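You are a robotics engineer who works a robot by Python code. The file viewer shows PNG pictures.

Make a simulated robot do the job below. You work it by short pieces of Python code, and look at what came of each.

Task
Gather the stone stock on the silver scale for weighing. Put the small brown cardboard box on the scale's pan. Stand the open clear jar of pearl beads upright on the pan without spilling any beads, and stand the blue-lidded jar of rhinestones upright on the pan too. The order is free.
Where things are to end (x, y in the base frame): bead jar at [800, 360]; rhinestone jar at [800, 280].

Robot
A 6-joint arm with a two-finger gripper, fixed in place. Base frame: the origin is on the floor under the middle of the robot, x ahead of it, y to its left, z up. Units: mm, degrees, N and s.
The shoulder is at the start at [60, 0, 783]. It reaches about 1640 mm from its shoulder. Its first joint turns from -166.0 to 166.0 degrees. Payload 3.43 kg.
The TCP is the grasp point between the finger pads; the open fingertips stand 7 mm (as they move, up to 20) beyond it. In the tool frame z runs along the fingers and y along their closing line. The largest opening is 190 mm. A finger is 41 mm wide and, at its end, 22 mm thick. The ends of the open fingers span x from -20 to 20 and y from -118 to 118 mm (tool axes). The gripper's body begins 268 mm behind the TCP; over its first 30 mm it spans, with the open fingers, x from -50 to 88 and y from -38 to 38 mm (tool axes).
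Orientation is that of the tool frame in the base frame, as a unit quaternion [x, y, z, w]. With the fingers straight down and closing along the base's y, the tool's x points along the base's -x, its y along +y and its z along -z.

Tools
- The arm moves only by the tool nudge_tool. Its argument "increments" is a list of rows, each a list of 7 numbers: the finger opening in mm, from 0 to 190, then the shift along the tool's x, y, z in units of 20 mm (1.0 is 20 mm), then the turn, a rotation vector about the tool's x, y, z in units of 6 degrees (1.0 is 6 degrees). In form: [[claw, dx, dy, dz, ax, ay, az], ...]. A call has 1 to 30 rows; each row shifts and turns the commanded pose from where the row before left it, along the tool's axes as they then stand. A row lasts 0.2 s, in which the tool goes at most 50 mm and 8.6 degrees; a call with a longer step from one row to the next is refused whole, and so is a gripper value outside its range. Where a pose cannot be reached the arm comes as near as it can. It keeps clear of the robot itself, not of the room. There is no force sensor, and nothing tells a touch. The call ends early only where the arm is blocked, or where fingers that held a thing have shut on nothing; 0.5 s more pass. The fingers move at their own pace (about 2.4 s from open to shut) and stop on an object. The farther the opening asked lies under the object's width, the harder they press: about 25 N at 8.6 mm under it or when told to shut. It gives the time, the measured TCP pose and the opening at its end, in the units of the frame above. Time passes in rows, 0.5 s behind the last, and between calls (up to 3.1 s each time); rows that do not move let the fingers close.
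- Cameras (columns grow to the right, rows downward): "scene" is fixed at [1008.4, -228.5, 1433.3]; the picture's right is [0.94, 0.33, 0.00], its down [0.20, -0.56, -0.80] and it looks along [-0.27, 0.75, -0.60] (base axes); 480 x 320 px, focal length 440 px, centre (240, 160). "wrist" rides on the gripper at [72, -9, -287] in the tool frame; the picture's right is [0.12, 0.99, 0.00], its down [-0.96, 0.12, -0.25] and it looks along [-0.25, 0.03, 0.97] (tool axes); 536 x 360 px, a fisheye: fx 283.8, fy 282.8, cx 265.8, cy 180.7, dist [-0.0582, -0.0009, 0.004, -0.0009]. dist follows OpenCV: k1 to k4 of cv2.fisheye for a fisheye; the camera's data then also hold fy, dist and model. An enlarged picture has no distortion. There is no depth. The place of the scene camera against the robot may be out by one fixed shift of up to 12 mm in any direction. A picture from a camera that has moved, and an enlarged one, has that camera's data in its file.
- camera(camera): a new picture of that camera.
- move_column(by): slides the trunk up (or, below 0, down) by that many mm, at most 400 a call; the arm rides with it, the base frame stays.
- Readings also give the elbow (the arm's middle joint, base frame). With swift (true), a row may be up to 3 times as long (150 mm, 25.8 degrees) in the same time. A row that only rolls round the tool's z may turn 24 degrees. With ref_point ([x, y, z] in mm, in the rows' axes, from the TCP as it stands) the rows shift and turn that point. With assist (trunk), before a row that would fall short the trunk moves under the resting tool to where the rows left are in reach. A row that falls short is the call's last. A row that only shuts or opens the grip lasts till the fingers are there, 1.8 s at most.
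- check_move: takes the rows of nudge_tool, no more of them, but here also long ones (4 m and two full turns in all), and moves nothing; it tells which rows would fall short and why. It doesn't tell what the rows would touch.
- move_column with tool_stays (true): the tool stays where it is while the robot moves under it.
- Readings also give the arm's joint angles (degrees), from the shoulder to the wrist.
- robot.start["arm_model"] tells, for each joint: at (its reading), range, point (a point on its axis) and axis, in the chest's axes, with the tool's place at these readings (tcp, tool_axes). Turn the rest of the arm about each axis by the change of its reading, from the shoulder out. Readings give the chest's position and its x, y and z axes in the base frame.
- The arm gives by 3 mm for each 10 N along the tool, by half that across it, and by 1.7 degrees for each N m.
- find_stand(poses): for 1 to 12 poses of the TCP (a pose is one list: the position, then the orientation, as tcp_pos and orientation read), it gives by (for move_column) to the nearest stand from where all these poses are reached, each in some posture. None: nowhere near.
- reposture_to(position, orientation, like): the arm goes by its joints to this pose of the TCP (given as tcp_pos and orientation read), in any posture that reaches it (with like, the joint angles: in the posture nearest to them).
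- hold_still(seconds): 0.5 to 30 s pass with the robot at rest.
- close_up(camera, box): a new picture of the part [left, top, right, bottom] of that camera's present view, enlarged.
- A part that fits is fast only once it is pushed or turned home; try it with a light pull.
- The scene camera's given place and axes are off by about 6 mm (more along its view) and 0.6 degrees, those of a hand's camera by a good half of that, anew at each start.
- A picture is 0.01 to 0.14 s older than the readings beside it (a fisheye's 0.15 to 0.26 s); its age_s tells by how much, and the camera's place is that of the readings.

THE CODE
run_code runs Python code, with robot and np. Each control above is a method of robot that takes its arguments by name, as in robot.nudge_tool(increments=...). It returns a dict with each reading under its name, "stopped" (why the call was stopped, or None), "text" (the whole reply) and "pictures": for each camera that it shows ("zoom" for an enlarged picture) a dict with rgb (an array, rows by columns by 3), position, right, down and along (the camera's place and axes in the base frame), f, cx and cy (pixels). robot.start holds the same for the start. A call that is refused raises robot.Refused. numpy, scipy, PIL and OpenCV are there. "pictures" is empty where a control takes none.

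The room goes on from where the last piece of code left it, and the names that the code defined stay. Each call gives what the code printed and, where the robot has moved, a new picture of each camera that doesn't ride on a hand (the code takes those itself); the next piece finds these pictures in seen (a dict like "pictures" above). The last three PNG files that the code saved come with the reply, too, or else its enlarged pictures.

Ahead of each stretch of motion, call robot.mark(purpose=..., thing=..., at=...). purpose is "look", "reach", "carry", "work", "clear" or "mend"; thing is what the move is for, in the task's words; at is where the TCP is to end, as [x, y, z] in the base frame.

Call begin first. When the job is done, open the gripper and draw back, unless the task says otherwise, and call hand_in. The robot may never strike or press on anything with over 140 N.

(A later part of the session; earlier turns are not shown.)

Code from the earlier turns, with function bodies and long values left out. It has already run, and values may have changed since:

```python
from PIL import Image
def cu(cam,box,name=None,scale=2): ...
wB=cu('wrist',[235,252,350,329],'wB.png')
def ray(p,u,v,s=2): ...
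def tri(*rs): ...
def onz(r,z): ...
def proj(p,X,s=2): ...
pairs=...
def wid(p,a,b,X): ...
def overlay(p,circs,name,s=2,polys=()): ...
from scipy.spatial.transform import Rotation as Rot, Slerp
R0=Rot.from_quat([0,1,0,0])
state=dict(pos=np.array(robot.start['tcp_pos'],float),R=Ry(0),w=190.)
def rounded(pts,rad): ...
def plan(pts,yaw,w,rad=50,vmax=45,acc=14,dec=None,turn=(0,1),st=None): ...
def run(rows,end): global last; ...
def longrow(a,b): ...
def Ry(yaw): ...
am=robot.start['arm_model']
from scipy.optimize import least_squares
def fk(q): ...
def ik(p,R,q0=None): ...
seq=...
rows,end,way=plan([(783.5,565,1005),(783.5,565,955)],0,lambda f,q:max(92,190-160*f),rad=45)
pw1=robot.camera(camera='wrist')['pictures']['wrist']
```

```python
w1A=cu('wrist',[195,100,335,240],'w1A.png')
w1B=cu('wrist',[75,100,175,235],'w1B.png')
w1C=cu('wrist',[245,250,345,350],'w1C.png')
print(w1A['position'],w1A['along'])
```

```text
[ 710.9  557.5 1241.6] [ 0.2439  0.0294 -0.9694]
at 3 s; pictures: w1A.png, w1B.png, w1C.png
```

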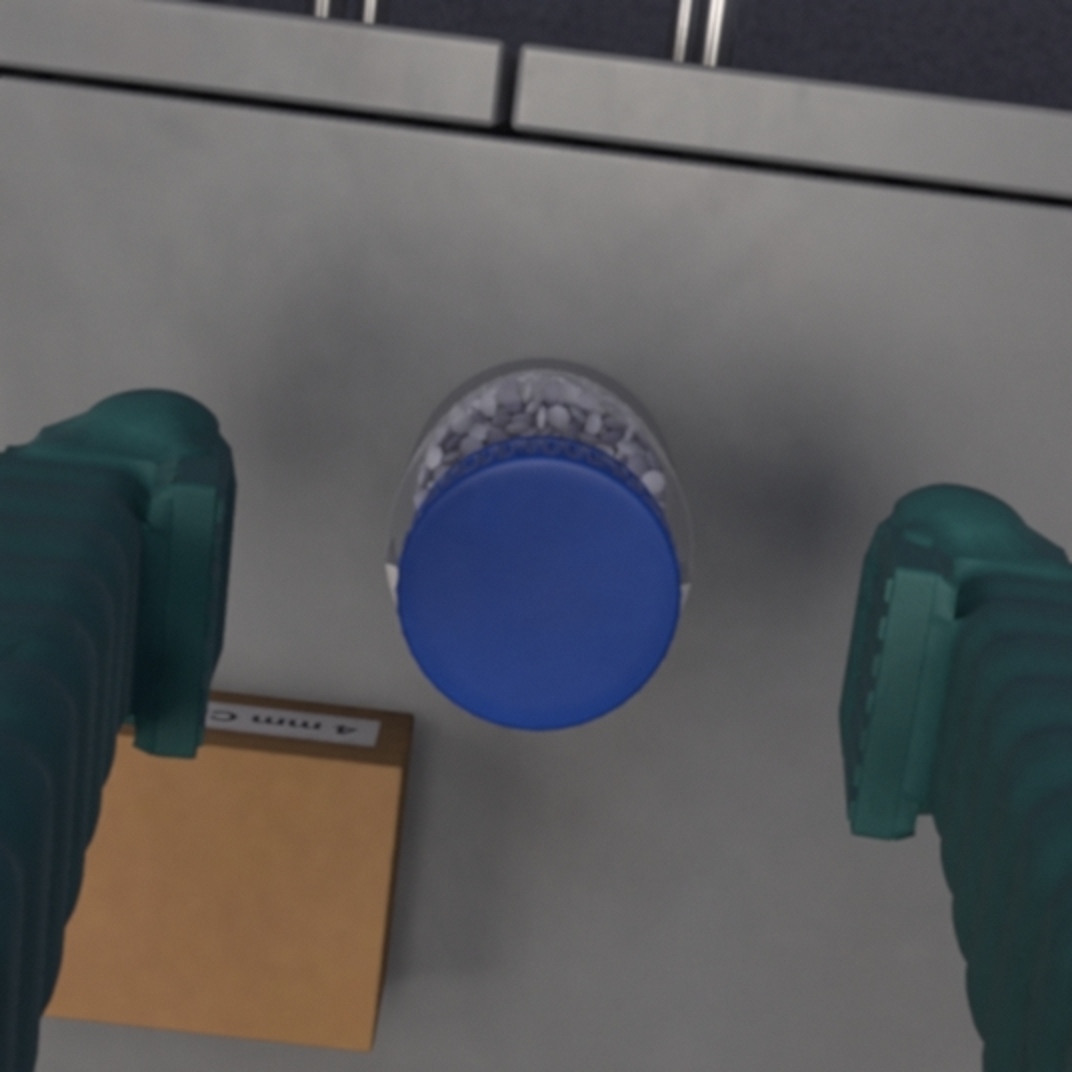

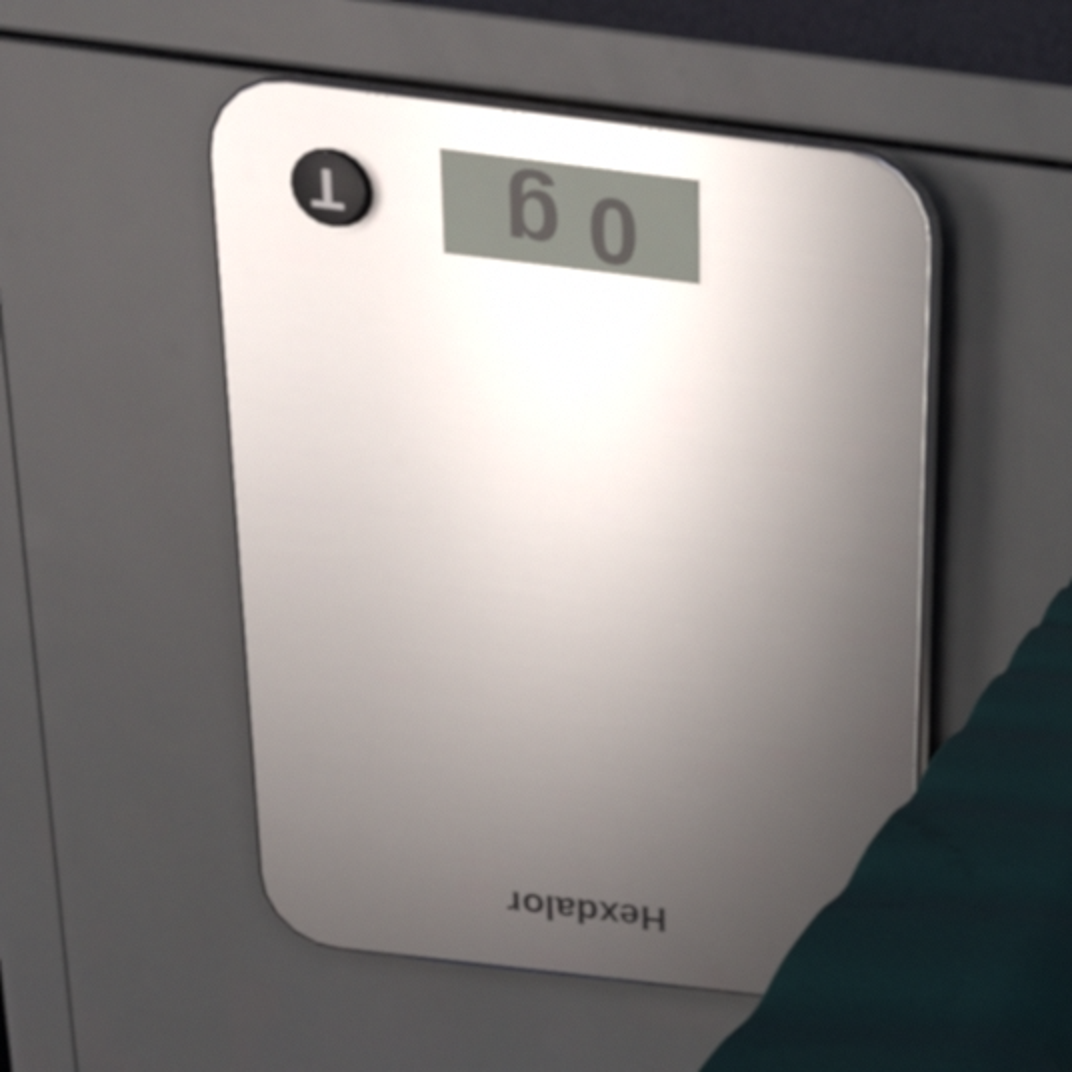

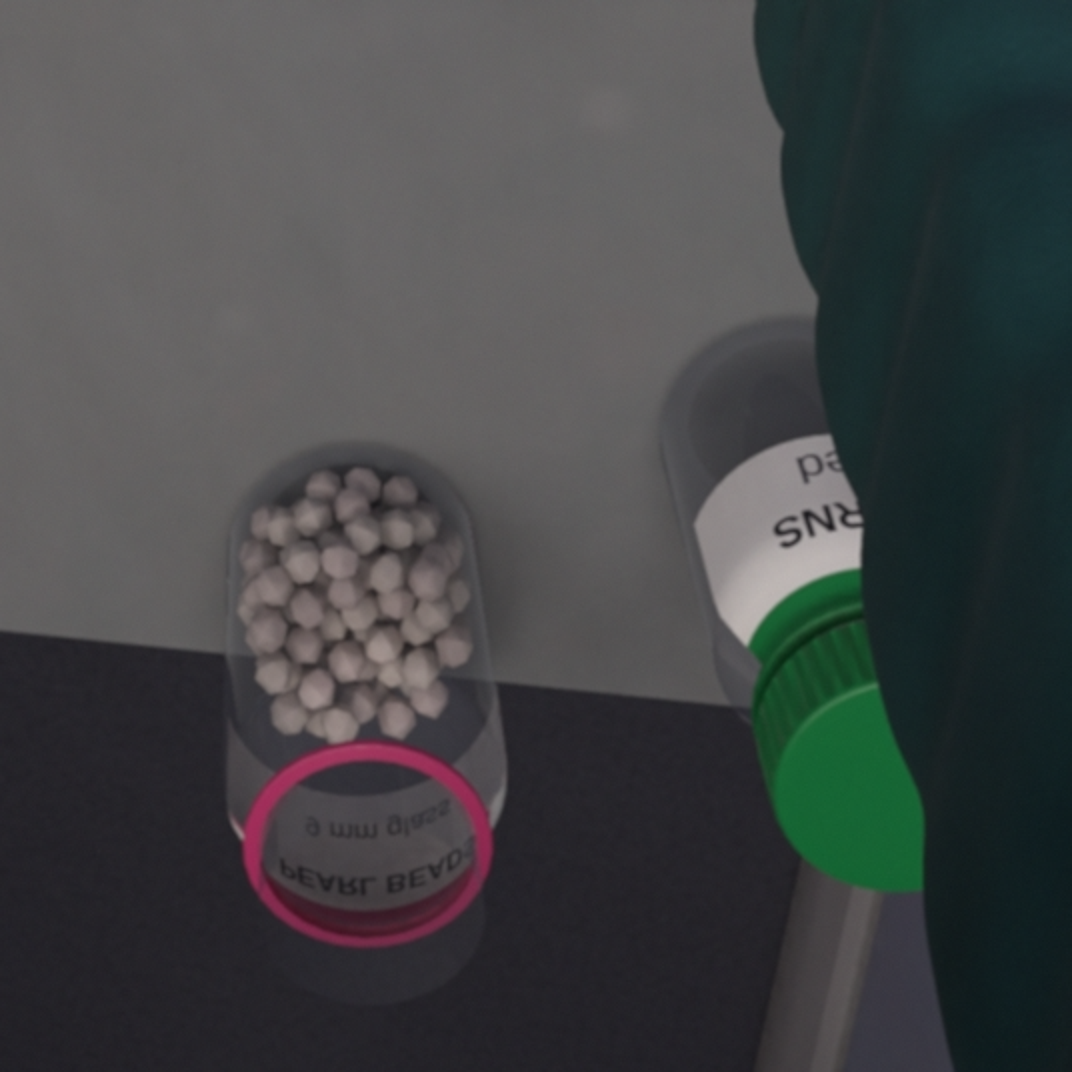

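```python
s1F=cu('scene',[205,70,325,150],'s1F.png')
```

```text
at 3 s; pictures: s1F.png
```

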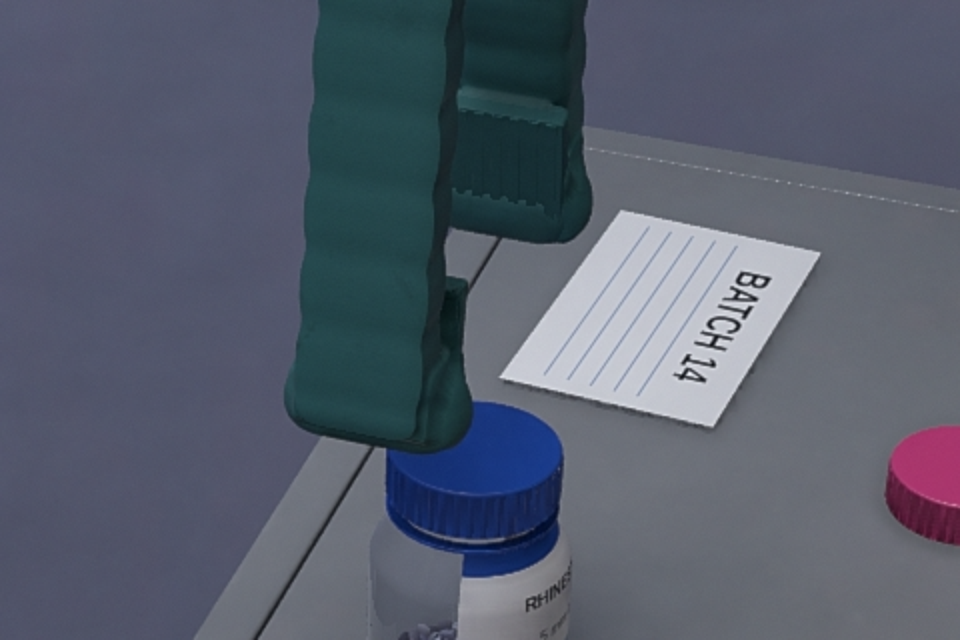

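```python
views={0:(np.array([500.6,434.3,1079.9]),Ry(0)),1:(np.array(last['tcp_pos']),Rot.from_quat(last['orientation']))}
obs=[]
for k,(a,b) in pairs.items():
    obs.append((k,'s',*a)); obs.append((k,0,*b))
for k,p,u,v in [('T',w1B,329,187),('disp -x+y',w1B,699,181),('disp +x+y',w1B,700,284),('disp +x-y',w1B,444,252),('disp -x-y',w1B,441,149),
  ('box top -x+y',w1A,404,767),('box top +x+y',w1A,371,1051),('blue lid',w1A,539,594),('door gap',w1A,502,129),('bead rim',w1C,368,845),('spot',w1C,606,109)]:
    obs.append((k,1,p,u,v))
obs+= [('box bot -x+y',1,w1A,414,714),('box bot -x+y',0,wB,516,493)]
padobs=[((1,-1),1,w1A,218,487),((-1,-1),1,w1A,196,757),((1,1),1,w1A,895,570),((-1,1),1,w1A,852,833)]
def corr(p,view,x):
    q=dict(p)
    if view=='s': dt=x[0:3]; dR=Rot.from_rotvec(np.radians(x[3:6]))
    else:
        Rv=views[view][1]; i=12+6*view
        dt=Rv.apply(x[6:9])+x[i:i+3]; dR=Rot.from_rotvec(np.radians(Rv.apply(x[9:12])+x[i+3:i+6]))
    q['position']=p['position']+dt
    for a in ('right','down','along'): q[a]=dR.apply(p[a])
    return q
def BA(show=True):
    global X,cal
    names=sorted({o[0] for o in obs}); nc=12+6*len(views)
    P0=[tri(*[ray(*o[2:]) for o in obs if o[0]==n])[0] for n in names]
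    x0=np.r_[np.zeros(nc),17,46,-20,np.ravel(P0)]
    sig=np.r_[[9]*3,[.5]*3,[2.5]*3,[.3]*3,([.4]*3+[.08]*3)*len(views)]
    def f(x):
        r=[x[:nc]/sig]; P=x[nc+3:].reshape(-1,3); a,b,c=x[nc:nc+3]
        for n,vw,p,u,v in obs: r.append((proj(corr(p,vw,x),P[names.index(n)])-[u,v])/(3 if n in('T','door gap','spot','pink lid') else 1.5))
        for (sx,sy),vw,p,u,v in padobs:
            r.append((proj(corr(p,vw,x),views[vw][0]+views[vw][1].apply([sx*a,sy*b,c]))-[u,v])/4)
        r.append([(b-46.5)/1.5])
        return np.concatenate(r)
    s=least_squares(f,x0); cal=s.x[:nc]
    C=np.sqrt(np.diag(np.linalg.inv(s.jac.T@s.jac)))
    X=dict(zip(names,s.x[nc+3:].reshape(-1,3)))
    if show:
        print('cost',s.cost,len(s.fun)-len(x0));print(np.round(cal,2).reshape(-1,6),s.x[nc:nc+3].round(1))
        for i,n in enumerate(names): print(n,X[n].round(1),C[nc+3+3*i:nc+6+3*i].round(1))
BA()
sc=corr(s1F,'s',cal)
def ony(r,y): o,d=r; return o+d*(y-o[1])/d[1]
print('far pad top corner',ony(ray(sc,566,122),566.9+46.5)-views[1][0],'bottom',ony(ray(sc,556,215),566.9+46.5)-views[1][0],'near top',ony(ray(sc,466,280),566.9-46.5)-views[1][0])
```

```text
cost 5.608640927554648 45
[[ 1.26 -4.9  -3.13 -0.04 -0.54 -0.16]
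 [ 1.31  0.57 -0.24  0.04 -0.04  0.05]
 [ 0.08 -0.05  0.07 -0.03 -0.03 -0.03]
 [-0.11  0.06 -0.06  0.03  0.03  0.03]] [ 19.   45.8 -16.6]
T [741.4 266.3 818.9] [2.2 1.1 3. ]
bead rim [1082.2  626.1  882. ] [2.4 1.  3.2]
blue lid [790.6 567.3 900.3] [1.9 0.5 2.9]
box bot -x+y [845.3 545.4 800.5] [2.1 0.8 3.2]
box bot -x-y [845.5 456.5 799.9] [2.1 0.8 3. ]
box top +x+y [909.3 545.2 839.2] [2.1 0.7 3.1]
box top +x-y [909.3 456.1 838.7] [2.1 0.8 3. ]
box top -x+y [845.5 545.5 838.3] [2.  0.6 3. ]
box top -x-y [845.2 456.1 838.6] [2.1 0.8 2.9]
disp +x+y [753.6 351.  817.5] [2.1 0.9 2.9]
disp +x-y [753.5 291.1 817.1] [2.2 1.  2.9]
disp -x+y [729.8 350.8 817.4] [2.1 0.9 2.9]
disp -x-y [729.8 291.2 816.9] [2.2 1.  2.9]
door gap [715.8 550.4 798. ] [2.1 0.9 3.2]
green lid [1036.5  719.4  901. ] [2.3 1.2 3.3]
pink lid [906.8 738.9 815.3] [2.4 1.6 3.6]
spot [963.1 667.3 800.4] [2.4 1.2 3.5]
far pad top corner [15.75409731 46.5        24.96067907] bottom [14.59607222 46.5        -4.09871301] near top [ 15.44236836 -46.5         25.50128671]
at 3 s; pictures: none, as the robot has not moved
```

```python
spad=[((-1,1),1,s1F,568,120),((-1,-1),1,s1F,467,280)]
def BA(show=True):
    global X,cal
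    names=sorted({o[0] for o in obs}); nc=12+6*len(views)
    P0=[tri(*[ray(*o[2:]) for o in obs if o[0]==n])[0] for n in names]
    x0=np.r_[np.zeros(nc),17,46,-20,np.ravel(P0)]
    sig=np.r_[[9]*3,[.5]*3,[2.5]*3,[.3]*3,([.4]*3+[.08]*3)*len(views)]
    def f(x):
        r=[x[:nc]/sig]; P=x[nc+3:].reshape(-1,3); a,b,c=x[nc:nc+3]
        for n,vw,p,u,v in obs: r.append((proj(corr(p,vw,x),P[names.index(n)])-[u,v])/(3 if n in('T','door gap','spot','pink lid') else 1.5))
        for (sx,sy),vw,p,u,v in padobs:
            r.append((proj(corr(p,vw,x),views[vw][0]+views[vw][1].apply([sx*a,sy*b,c]))-[u,v])/4)
        for (sx,sy),vw,p,u,v in spad:
            r.append((proj(corr(p,'s',x),views[vw][0]+views[vw][1].apply([sx*a,sy*b,c]))-[u,v])/4)
        r.append([(b-45)/2])
        return np.concatenate(r)
    s=least_squares(f,x0); cal=s.x[:nc]
    C=np.sqrt(np.diag(np.linalg.inv(s.jac.T@s.jac)))
    X=dict(zip(names,s.x[nc+3:].reshape(-1,3)))
    if show:
        print('cost',s.cost,len(s.fun)-len(x0));print(np.round(cal,2).reshape(-1,6),s.x[nc:nc+3].round(1))
        for i,n in enumerate(names): print(n,X[n].round(1),C[nc+3+3*i:nc+6+3*i].round(1))
BA()
```

```text
cost 6.921948166595747 49
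[[ 3.08 -4.16 -1.93 -0.11 -0.63 -0.15]
 [-0.74  0.96 -0.14  0.08 -0.08  0.03]
 [ 0.07 -0.06  0.05 -0.04 -0.03 -0.03]
 [-0.05  0.08 -0.05  0.03  0.02  0.03]] [ 18.4  44.4 -25.3]
T [744.  266.4 819. ] [1.2 1.1 3. ]
bead rim [1084.7  626.4  882. ] [1.2 1.  3.2]
blue lid [793.1 567.5 900.1] [0.5 0.5 2.9]
box bot -x+y [847.9 545.5 800.3] [1.  0.8 3.2]
box bot -x-y [848.2 456.6 799.8] [0.9 0.8 3. ]
box top +x+y [911.9 545.4 839.1] [0.8 0.7 3. ]
box top +x-y [911.9 456.3 838.7] [0.9 0.8 3. ]
box top -x+y [848.1 545.7 838.1] [0.7 0.6 3. ]
box top -x-y [847.8 456.2 838.5] [0.8 0.8 2.9]
disp +x+y [756.2 351.  817.4] [1.  0.9 2.9]
disp +x-y [756.1 291.1 817.1] [1.1 1.  2.9]
disp -x+y [732.4 350.9 817.3] [1.  0.9 2.9]
disp -x-y [732.4 291.2 816.9] [1.1 1.  2.9]
door gap [718.4 550.5 797.7] [0.9 0.9 3.2]
green lid [1039.   719.7  900.9] [1.2 1.1 3.3]
pink lid [909.4 739.2 814.9] [1.3 1.6 3.6]
spot [965.8 667.6 800.1] [1.2 1.2 3.5]
at 3 s; pictures: none, as the robot has not moved
```

```python
state['pos']=np.array(last['tcp_pos'],float)
robot.mark(purpose='reach',thing='blue-lidded jar of rhinestones',at=[793,567.5,836])
rows,end,way=plan([(793,567.5,905),(793,567.5,836)],0,lambda f,q:92 if f<.7 else 80,rad=30,vmax=35,dec=10)
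rows+=[[46,0,0,0,0,0,0]]; end['w']=46
run(rows,end)
g1=np.array(last['tcp_pos'])
w2=cu('wrist',[195,100,335,240],'w2.png')
s2=cu('scene',[205,105,325,185],'s2.png')
```

```text
{'clock': 5.8, 'tcp_pos': [793.2, 565.0, 834.7], 'orientation': [0.0, 1.0, 0.0, 0.001], 'width': 58.5, 'stopped': None, 'joint angles': [-37.7, 32.6, 0.0, 74.2, -0.1, 73.2, 37.7]} cmd [793.  567.5 836. ]
at 6 s; pictures: scene, w2.png, s2.png
```

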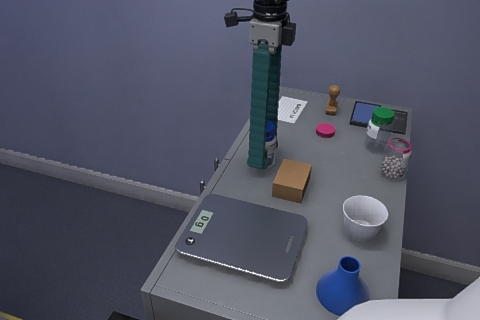

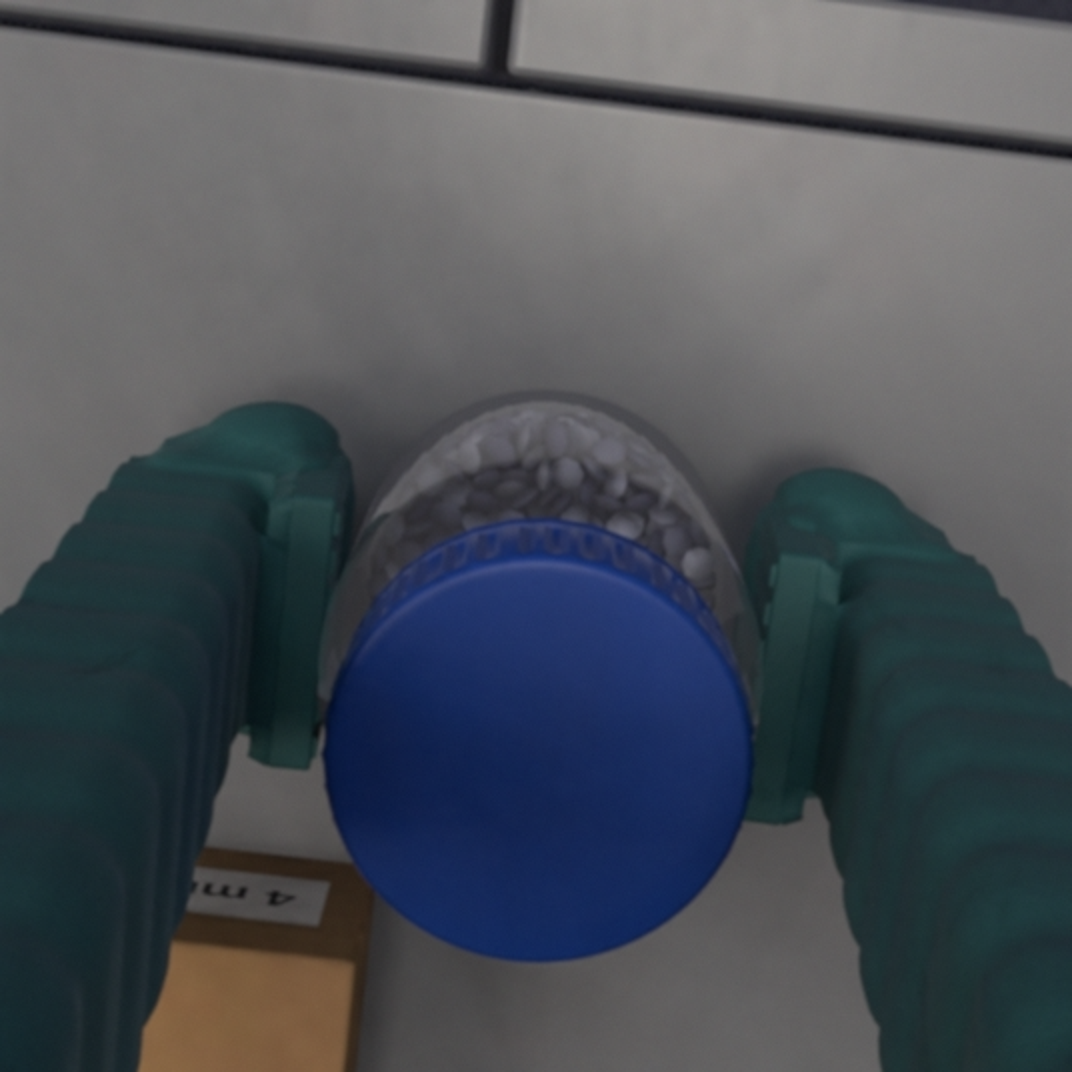

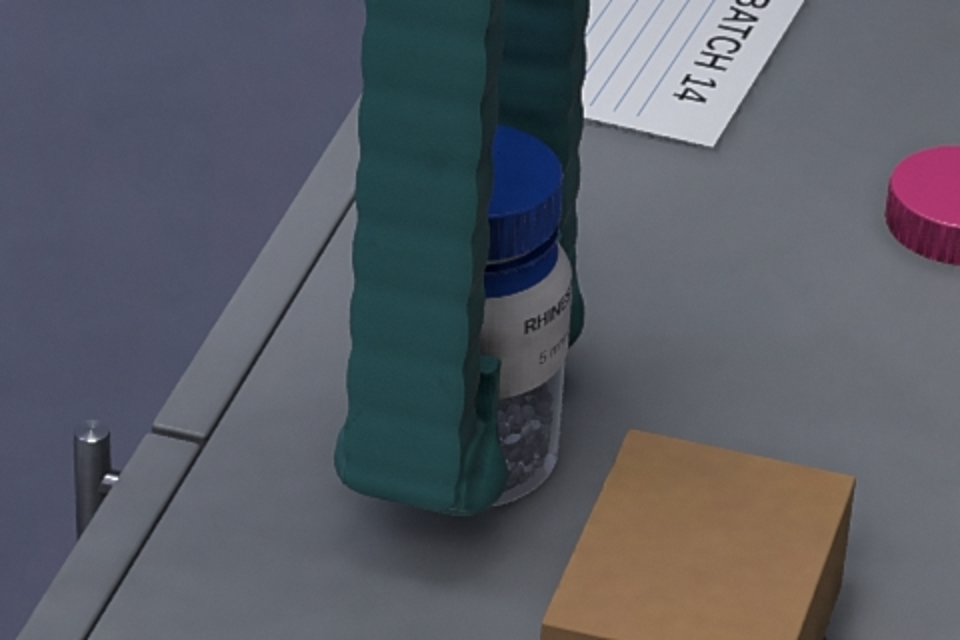

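```python
def wc(p):
    Rv=Rot.from_quat(last['orientation']); q=dict(p); q['position']=p['position']+Rv.apply(cal[6:9])
    dR=Rot.from_rotvec(np.radians(Rv.apply(cal[9:12])))
    for a in ('right','down','along'): q[a]=dR.apply(p[a])
    return q
print('lid',onz(ray(wc(w2),539,759),900))
state['pos']=np.array([793.2,565.6,835.4])
robot.mark(purpose='carry',thing='blue-lidded jar of rhinestones',at=[800,280,852.5])
rows,end,way=plan([(793.2,565.6,890),(800,280,895),(800,280,852.5)],0,46,rad=[35,28],vmax=40,acc=10,dec=5)
run(rows,end)
w3=cu('wrist',[175,80,355,260],'w3.png')
s3=cu('scene',[165,170,330,280],'s3.png')
```

```text
lid [795.26595933 566.17078947 900.        ]
{'clock': 9.2, 'tcp_pos': [798.8, 279.4, 851.6], 'orientation': [0.0, 1.0, 0.0, 0.001], 'width': 58.5, 'stopped': None, 'joint angles': [-20.7, 21.2, 0.0, 91.9, -0.1, 66.9, 20.7]} cmd [800.  280.  852.5]
at 9 s; pictures: scene, w3.png, s3.png
```

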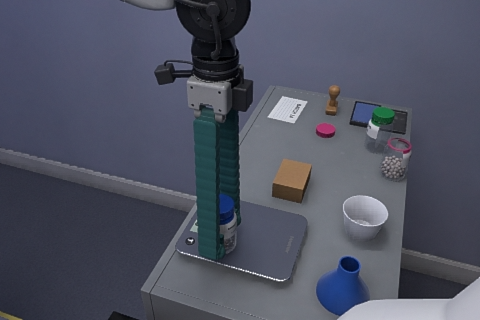

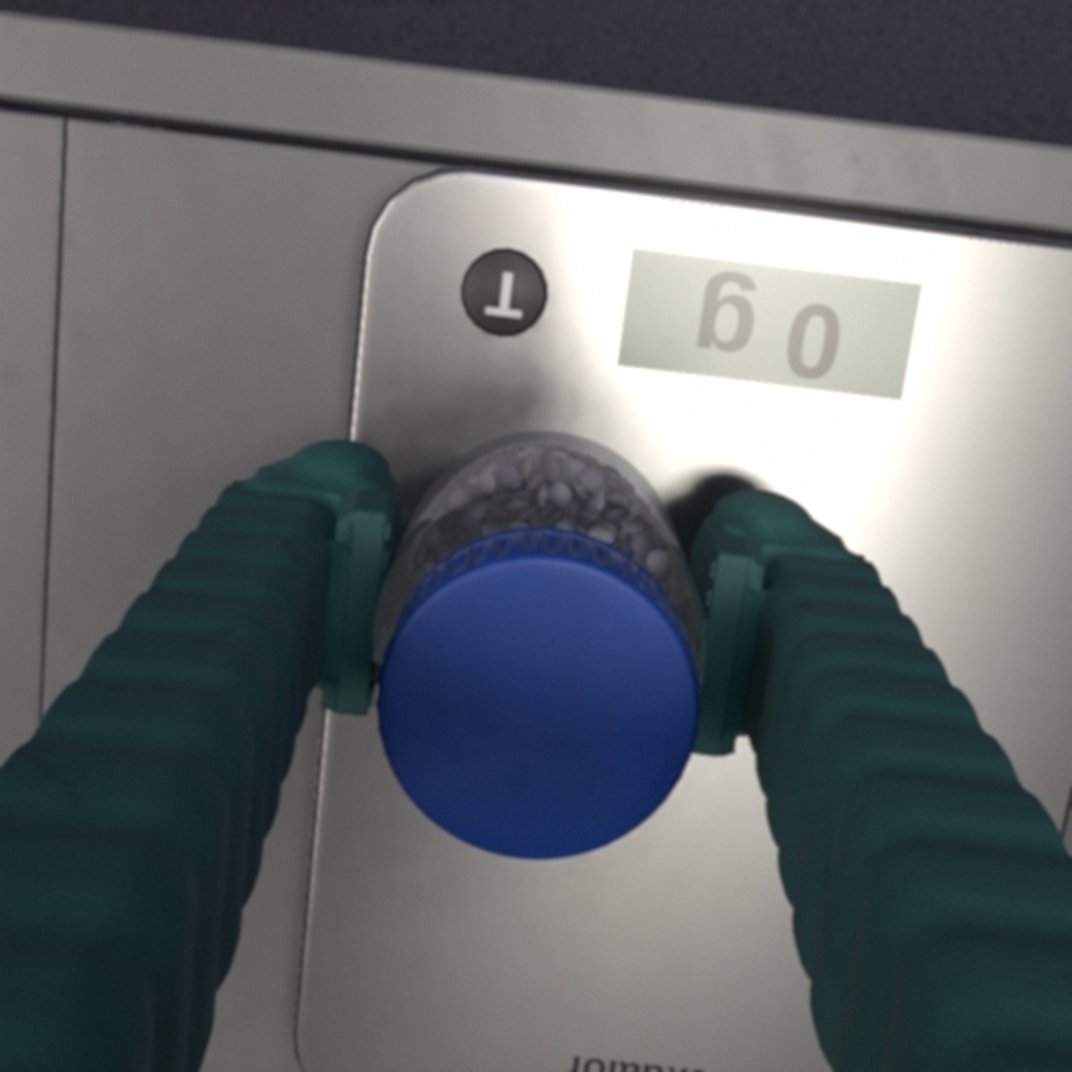

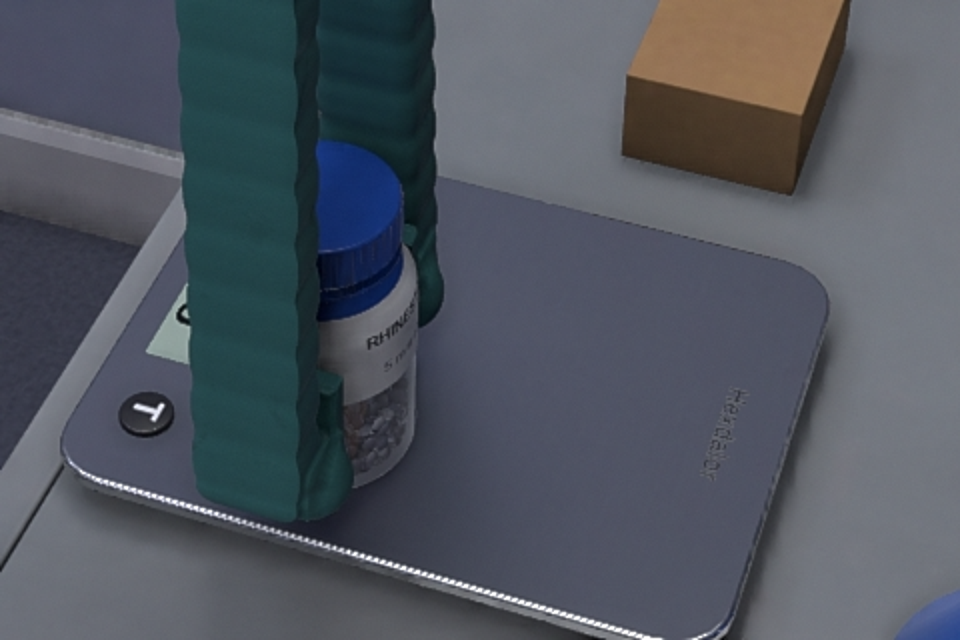

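```python
views[2]=(g1,Ry(0)); views[3]=(np.array(last['tcp_pos']),Ry(0))
obs+=[('box top -x+y',2,w2,355,962),('box bot -x+y',2,w2,375,865),('door gap',2,w2,494,77),
 ('T',3,w3,504,292),('disp -x+y',3,w3,921,285),('disp +x+y',3,w3,901,400),('disp +x-y',3,w3,618,364),('disp -x-y',3,w3,634,250)]
BA()
w3b=cu('wrist',[175,80,355,260],'w3b.png',1)
```

```text
cost 11.102360822627348 65
[[ 1.29 -4.79 -0.59 -0.11 -0.78 -0.21]
 [ 0.57  1.66 -0.05  0.14 -0.25  0.1 ]
 [ 0.09 -0.04  0.03 -0.03 -0.03 -0.04]
 [ 0.19 -0.04  0.09 -0.01 -0.06  0.01]
 [-0.37  0.12 -0.13  0.03  0.08  0.01]
 [ 0.07  0.01  0.02  0.   -0.02  0.01]] [ 18.4  44.4 -25.9]
T [744.3 265.9 819.5] [0.8 0.8 2.8]
bead rim [1085.3  625.8  883.6] [1.  0.7 2.9]
blue lid [793.5 567.3 900.8] [0.4 0.4 2.7]
box bot -x+y [848.4 545.1 801.4] [0.8 0.6 3. ]
box bot -x-y [848.8 456.3 800.7] [0.7 0.7 2.8]
box top +x+y [912.5 544.9 840.1] [0.6 0.6 2.8]
box top +x-y [912.4 455.8 839.8] [0.7 0.7 2.8]
box top -x+y [848.8 545.3 839.1] [0.5 0.5 2.7]
box top -x-y [848.3 455.9 839.4] [0.7 0.6 2.7]
disp +x+y [756.7 350.8 818. ] [0.7 0.7 2.7]
disp +x-y [756.4 290.9 817.8] [0.7 0.7 2.7]
disp -x+y [732.8 350.7 817.8] [0.7 0.7 2.6]
disp -x-y [732.8 291.  817.5] [0.8 0.7 2.7]
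door gap [719.3 550.4 798. ] [0.7 0.7 2.9]
green lid [1039.6  719.2  902.3] [1.  0.9 3. ]
pink lid [910.2 738.8 816. ] [1.2 1.5 3.3]
spot [966.6 667.  801.4] [1.1 1.  3.2]
at 9 s; pictures: w3b.png
```

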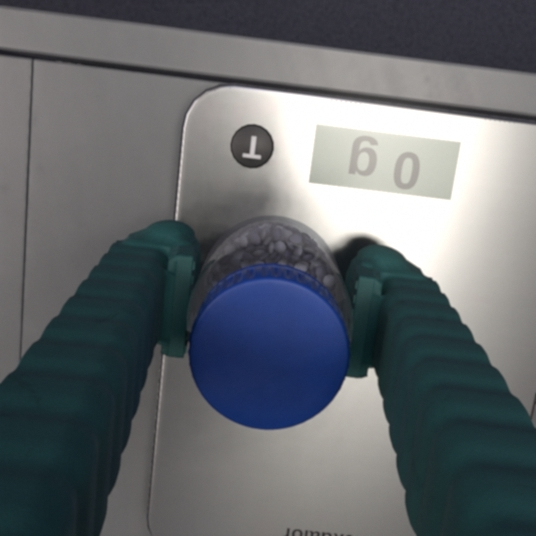

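```python
robot.mark(purpose='carry',thing='blue-lidded jar of rhinestones',at=[800,280,851])
rows,end,way=plan([(800,280,851)],0,46)
run(rows,end)
w4=cu('wrist',[175,80,355,260],'w4.png',1)
```

```text
{'clock': 9.6, 'tcp_pos': [798.9, 279.5, 851.4], 'orientation': [0.0, 1.0, 0.0, 0.001], 'width': 58.5, 'stopped': None, 'joint angles': [-20.8, 21.2, 0.0, 91.9, -0.1, 66.9, 20.8]} cmd [800. 280. 851.]
at 10 s; pictures: scene, w4.png
```

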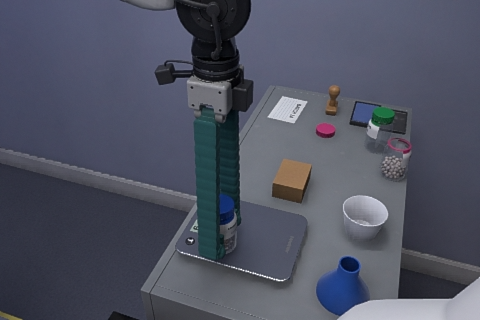

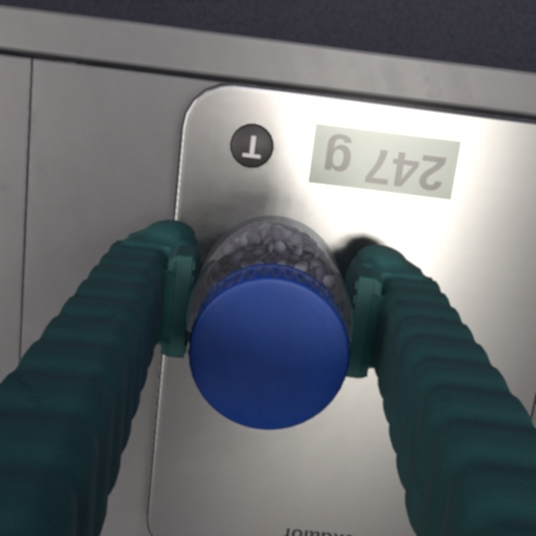

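```python
oB=(85,30); zB=Ry(oB).apply([0,0,1])
GB=np.array([1085.3,625.8,848])+14*zB
print(GB,ik(GB,Ry(oB)),ik(GB+[0,0,60],Ry(oB)))
rowsB,endB,way=plan([(800,280,995),GB-140*zB,GB-90*zB],oB,88,rad=[45,40],turn=(.24,.95),dec=10)
print(way.round(1))
print(robot.check_move(increments=rowsB)['text'])
```

```text
[1085.9100902   632.77336289  835.87564435] (array([-22.9,  51. ,  -0. ,  43.8,  27.6,  72.2, -67.6]), np.float64(0.0)) (array([-22.9,  51.7,   0. ,  35.6,  26.8,  78.9, -64.1]), np.float64(0.0))
[[ 800.   280.   858.9    0.    88. ]
 [ 800.   280.   880.7    0.    88. ]
 [ 800.   280.   916.5    0.    88. ]
 [ 800.6  280.6  961.3    0.    88. ]
 [ 818.8  299.   990.1    3.2   88. ]
 [ 844.7  325.2  989.    10.9   88. ]
 [ 870.6  351.4  985.4   18.5   88. ]
 [ 896.5  377.6  981.9   26.1   88. ]
 [ 922.4  403.8  978.4   33.7   88. ]
 [ 948.3  430.   974.9   41.3   88. ]
 [ 974.2  456.3  971.4   49.    88. ]
 [1000.2  482.5  967.9   56.6   88. ]
 [1026.1  508.7  964.4   64.2   88. ]
 [1052.   534.9  960.9   71.8   88. ]
 [1072.8  560.3  949.9   79.    88. ]
 [1080.4  576.8  932.1   82.9   88. ]
 [1081.7  585.1  918.8   82.9   88. ]
 [1082.   587.9  913.8   82.9   88. ]]
every row is in reach
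at 10 s; pictures: scene
```

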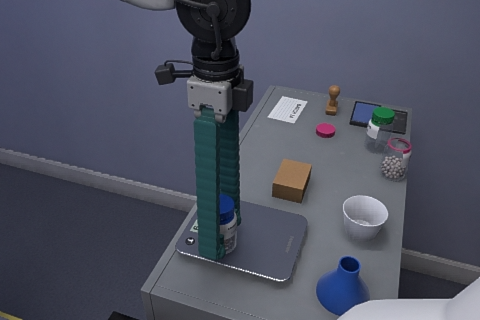

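```python
robot.mark(purpose='clear',thing='blue-lidded jar of rhinestones',at=[800,280,851])
run([[88,0,0,0,0,0,0]],dict(pos=state['pos'],w=88))
assert last['width']>82
w5=cu('wrist',[175,80,355,260],'w5.png',1)
robot.mark(purpose='reach',thing='open clear jar of pearl beads',at=[float(v) for v in GB.round(1)])
run(rowsB,endB)
w6=cu('wrist',[185,90,345,250],'w6.png')
s6=cu('scene',[325,100,460,190],'s6.png')
```

```text
{'clock': 10.6, 'tcp_pos': [799.5, 280.2, 851.8], 'orientation': [0.0, 1.0, -0.002, -0.001], 'width': 88.4, 'stopped': None, 'joint angles': [-20.8, 21.3, 0.0, 92.0, -0.2, 66.8, 20.9]} cmd [800. 280. 851.]
{'clock': 14.7, 'tcp_pos': [1083.5, 587.0, 914.9], 'orientation': [-0.652, 0.712, 0.176, 0.191], 'width': 88.4, 'stopped': None, 'joint angles': [-20.7, 48.7, 0.0, 39.9, 27.4, 78.7, -66.7]} cmd [1082.   587.9  913.8]
at 15 s; pictures: scene, w5.png, w6.png, s6.png
```

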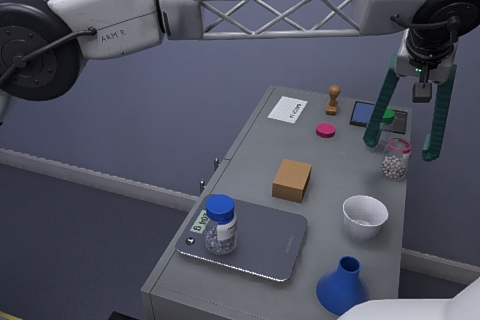

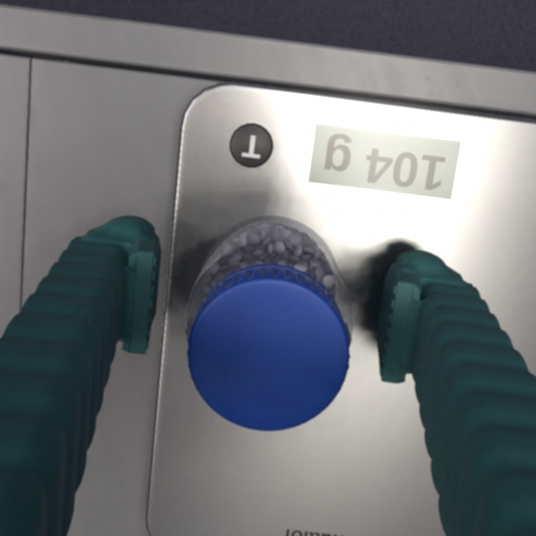

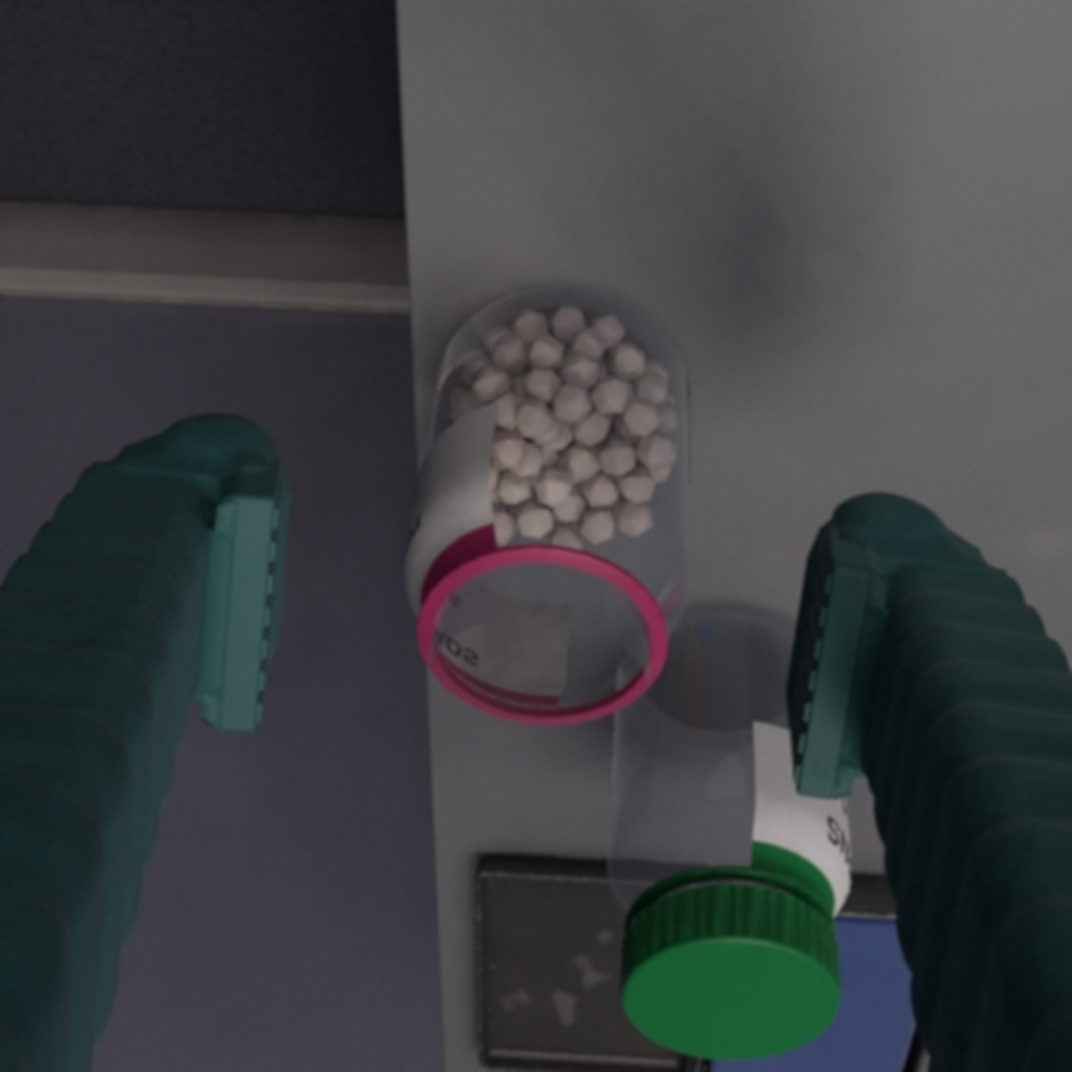

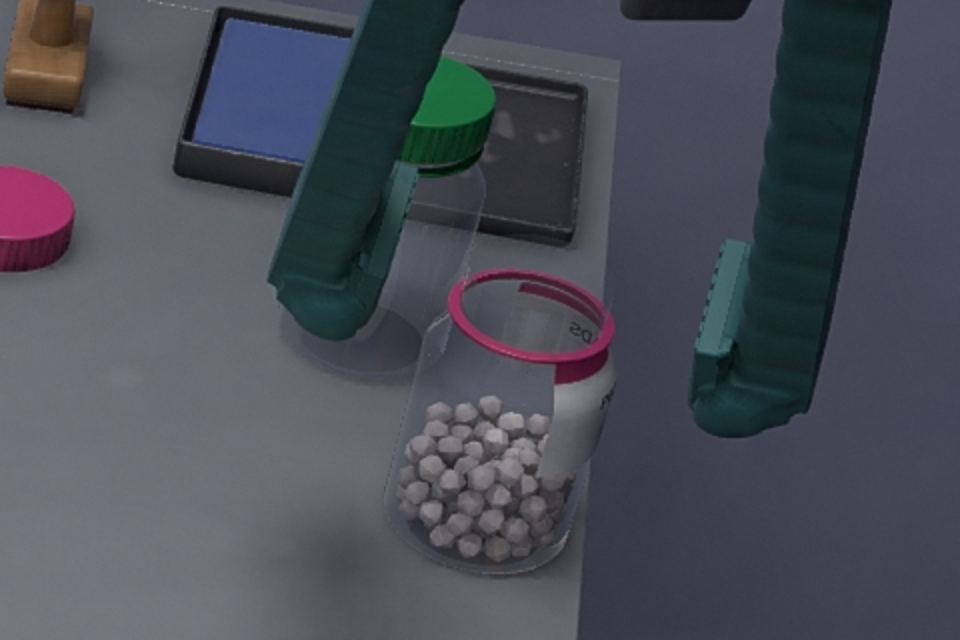

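```python
views[4]=(np.array(last['tcp_pos']),Rot.from_quat(last['orientation']))
print('rim from this view',onz(ray(wc(w6),543,636),883.6))
obs+=[('bead rim',4,w6,543,636),('green lid',4,w6,732,998)]
BA()
print(np.degrees((views[4][1]*state['R'].inv()).as_rotvec()))
print('rim in tool',views[4][1].inv().apply(X['bead rim']-views[4][0]))
```

```text
rim from this view [1082.62081507  625.08743737  883.6       ]
cost 13.643675246629396 69
[[ 0.51 -3.11 -2.51 -0.11 -0.8  -0.19]
 [ 0.22  1.8   0.99  0.23 -0.19  0.06]
 [ 0.17  0.    0.07 -0.01 -0.06 -0.03]
 [ 0.18  0.06  0.01 -0.   -0.03  0.01]
 [-0.47  0.09 -0.17  0.02  0.11  0.01]
 [ 0.05  0.16  0.05  0.04 -0.01  0.01]
 [ 0.27  0.03  0.05  0.01 -0.05 -0.04]] [ 18.3  44.4 -24.6]
T [744.3 265.8 819.3] [0.8 0.8 2.1]
bead rim [1083.8  625.5  883. ] [0.7 0.7 1.7]
blue lid [793.2 567.1 900. ] [0.4 0.4 1.7]
box bot -x+y [848.  544.8 800.7] [0.7 0.5 2.1]
box bot -x-y [848.3 456.  800.3] [0.7 0.7 1.9]
box top +x+y [911.9 544.7 839.5] [0.5 0.5 1.8]
box top +x-y [911.8 455.7 839.3] [0.7 0.6 1.8]
box top -x+y [848.4 545.  838.5] [0.5 0.5 1.8]
box top -x-y [847.9 455.7 838.9] [0.6 0.6 1.8]
disp +x+y [756.5 350.6 817.6] [0.7 0.6 1.9]
disp +x-y [756.3 290.8 817.5] [0.7 0.6 2. ]
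disp -x+y [732.8 350.5 817.5] [0.7 0.6 1.9]
disp -x-y [732.7 290.9 817.3] [0.7 0.7 2. ]
door gap [719.1 550.  797.4] [0.7 0.6 2.1]
green lid [1038.7  719.   901.3] [0.7 0.9 1.8]
pink lid [909.4 738.2 815.2] [1.1 1.4 2.3]
spot [965.7 666.5 800.7] [1.  0.9 2.2]
[ 0.12234936  0.07904962 -0.01346897]
rim in tool [-17.16143205   2.97075986  46.8778906 ]
at 15 s; pictures: none, as the robot has not moved
```

```python
GB=np.array([1083.0,625.6,848])+14*zB
robot.mark(purpose='reach',thing='open clear jar of pearl beads',at=[float(v) for v in GB.round(1)])
rows,end,way=plan([GB],oB,lambda f,q:88 if f<.7 else 78,vmax=30,acc=10,dec=8)
rows+=[[46,0,0,0,0,0,0]]; end['w']=46
run(rows,end)
g2=np.array(last['tcp_pos'])
w7=cu('wrist',[185,90,345,250],'w7.png')
s7=cu('scene',[325,100,460,190],'s7.png')
```

```text
{'clock': 17.6, 'tcp_pos': [1082.2, 633.1, 835.0], 'orientation': [-0.652, 0.713, 0.175, 0.189], 'width': 57.6, 'stopped': None, 'joint angles': [-22.9, 50.8, 0.0, 44.2, 27.8, 72.1, -67.6]} cmd [1083.6  632.6  835.9]
at 18 s; pictures: scene, w7.png, s7.png
```

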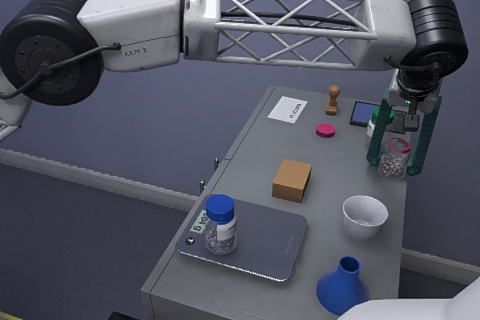

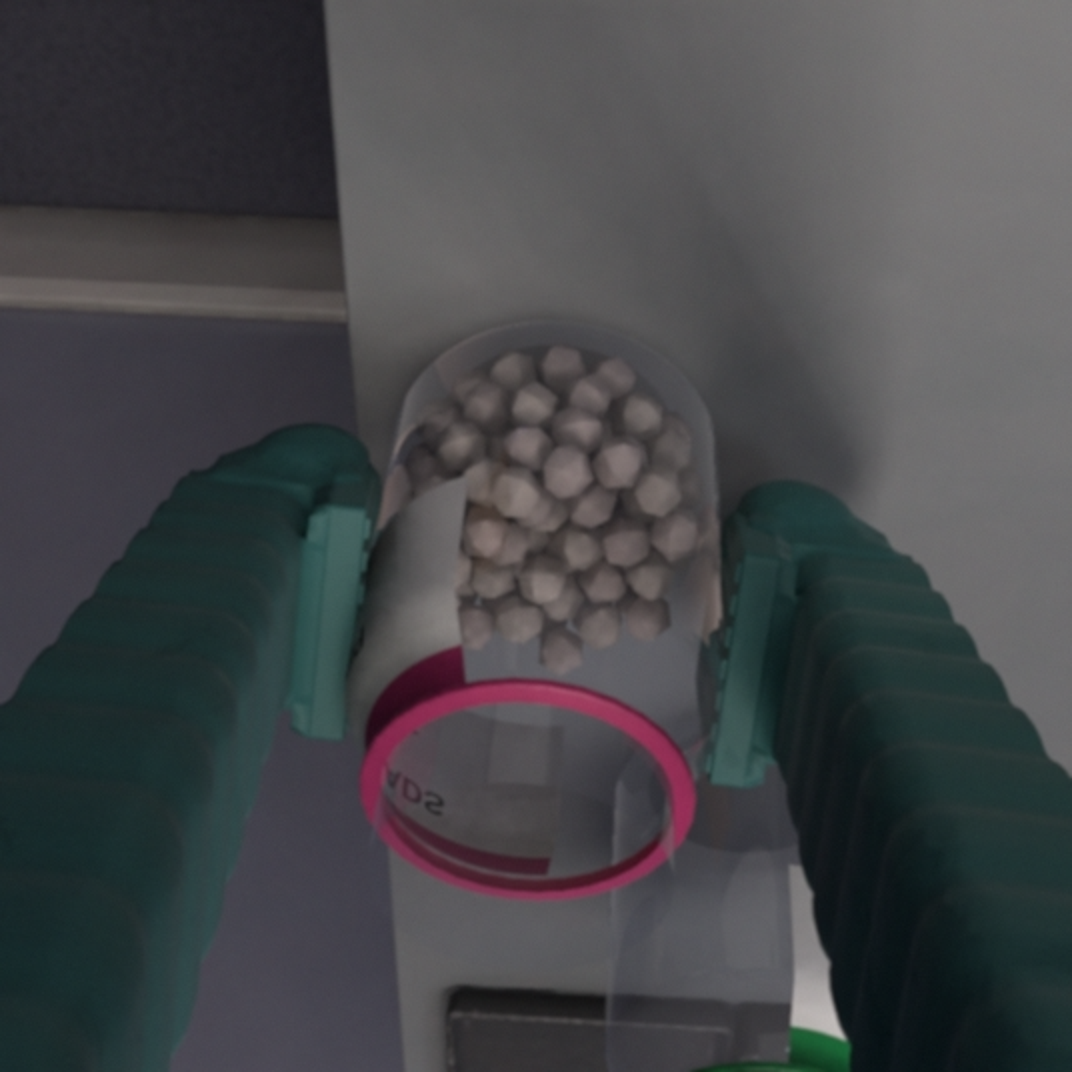

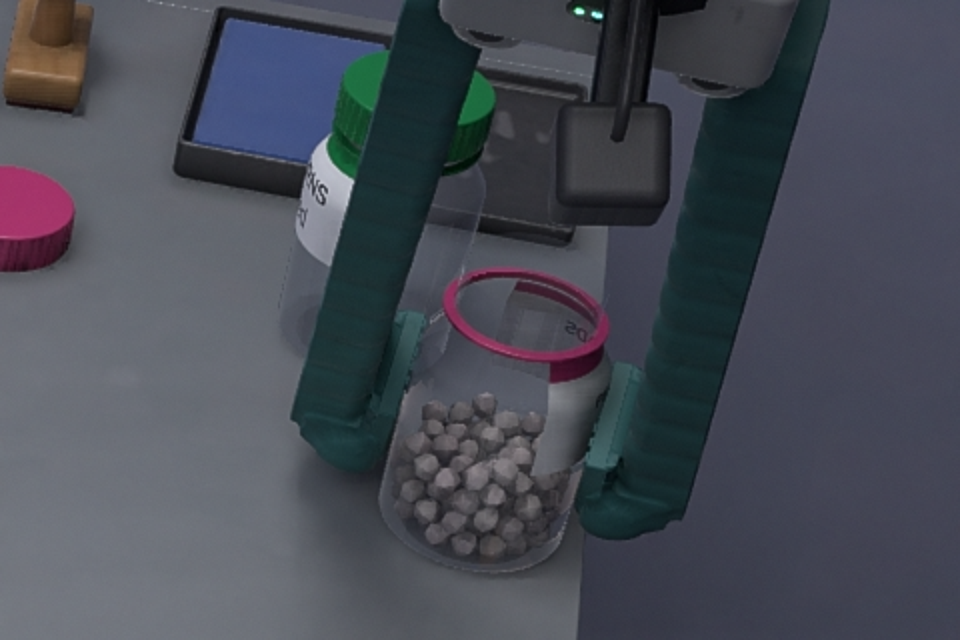

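```python
print('rim',onz(ray(wc(w7),529,790),883)-g2)
PB=np.array([800.3,367.5,851.8])
robot.mark(purpose='carry',thing='open clear jar of pearl beads',at=[float(v) for v in PB])
rows,end,way=plan([GB+[0,-5,68],PB+[0,0,55],PB],(90,30),46,rad=[40,32],vmax=36,acc=7,dec=4,turn=(.2,.75))
print(robot.check_move(increments=rows)['text'],len(rows))
run(rows,end)
w8=cu('wrist',[165,70,365,270],'w8.png')
s8=cu('scene',[165,150,330,260],'s8.png')
```

```text
rim [-0.14684122 -8.68552386 48.        ]
every row is in reach 21
{'clock': 22.0, 'tcp_pos': [800.5, 366.2, 853.2], 'orientation': [-0.683, 0.683, 0.183, 0.182], 'width': 57.6, 'stopped': None, 'joint angles': [-12.1, 20.3, 0.0, 99.9, 35.0, 58.3, -96.2]} cmd [800.3 367.5 851.8]
at 22 s; pictures: scene, w8.png, s8.png
```

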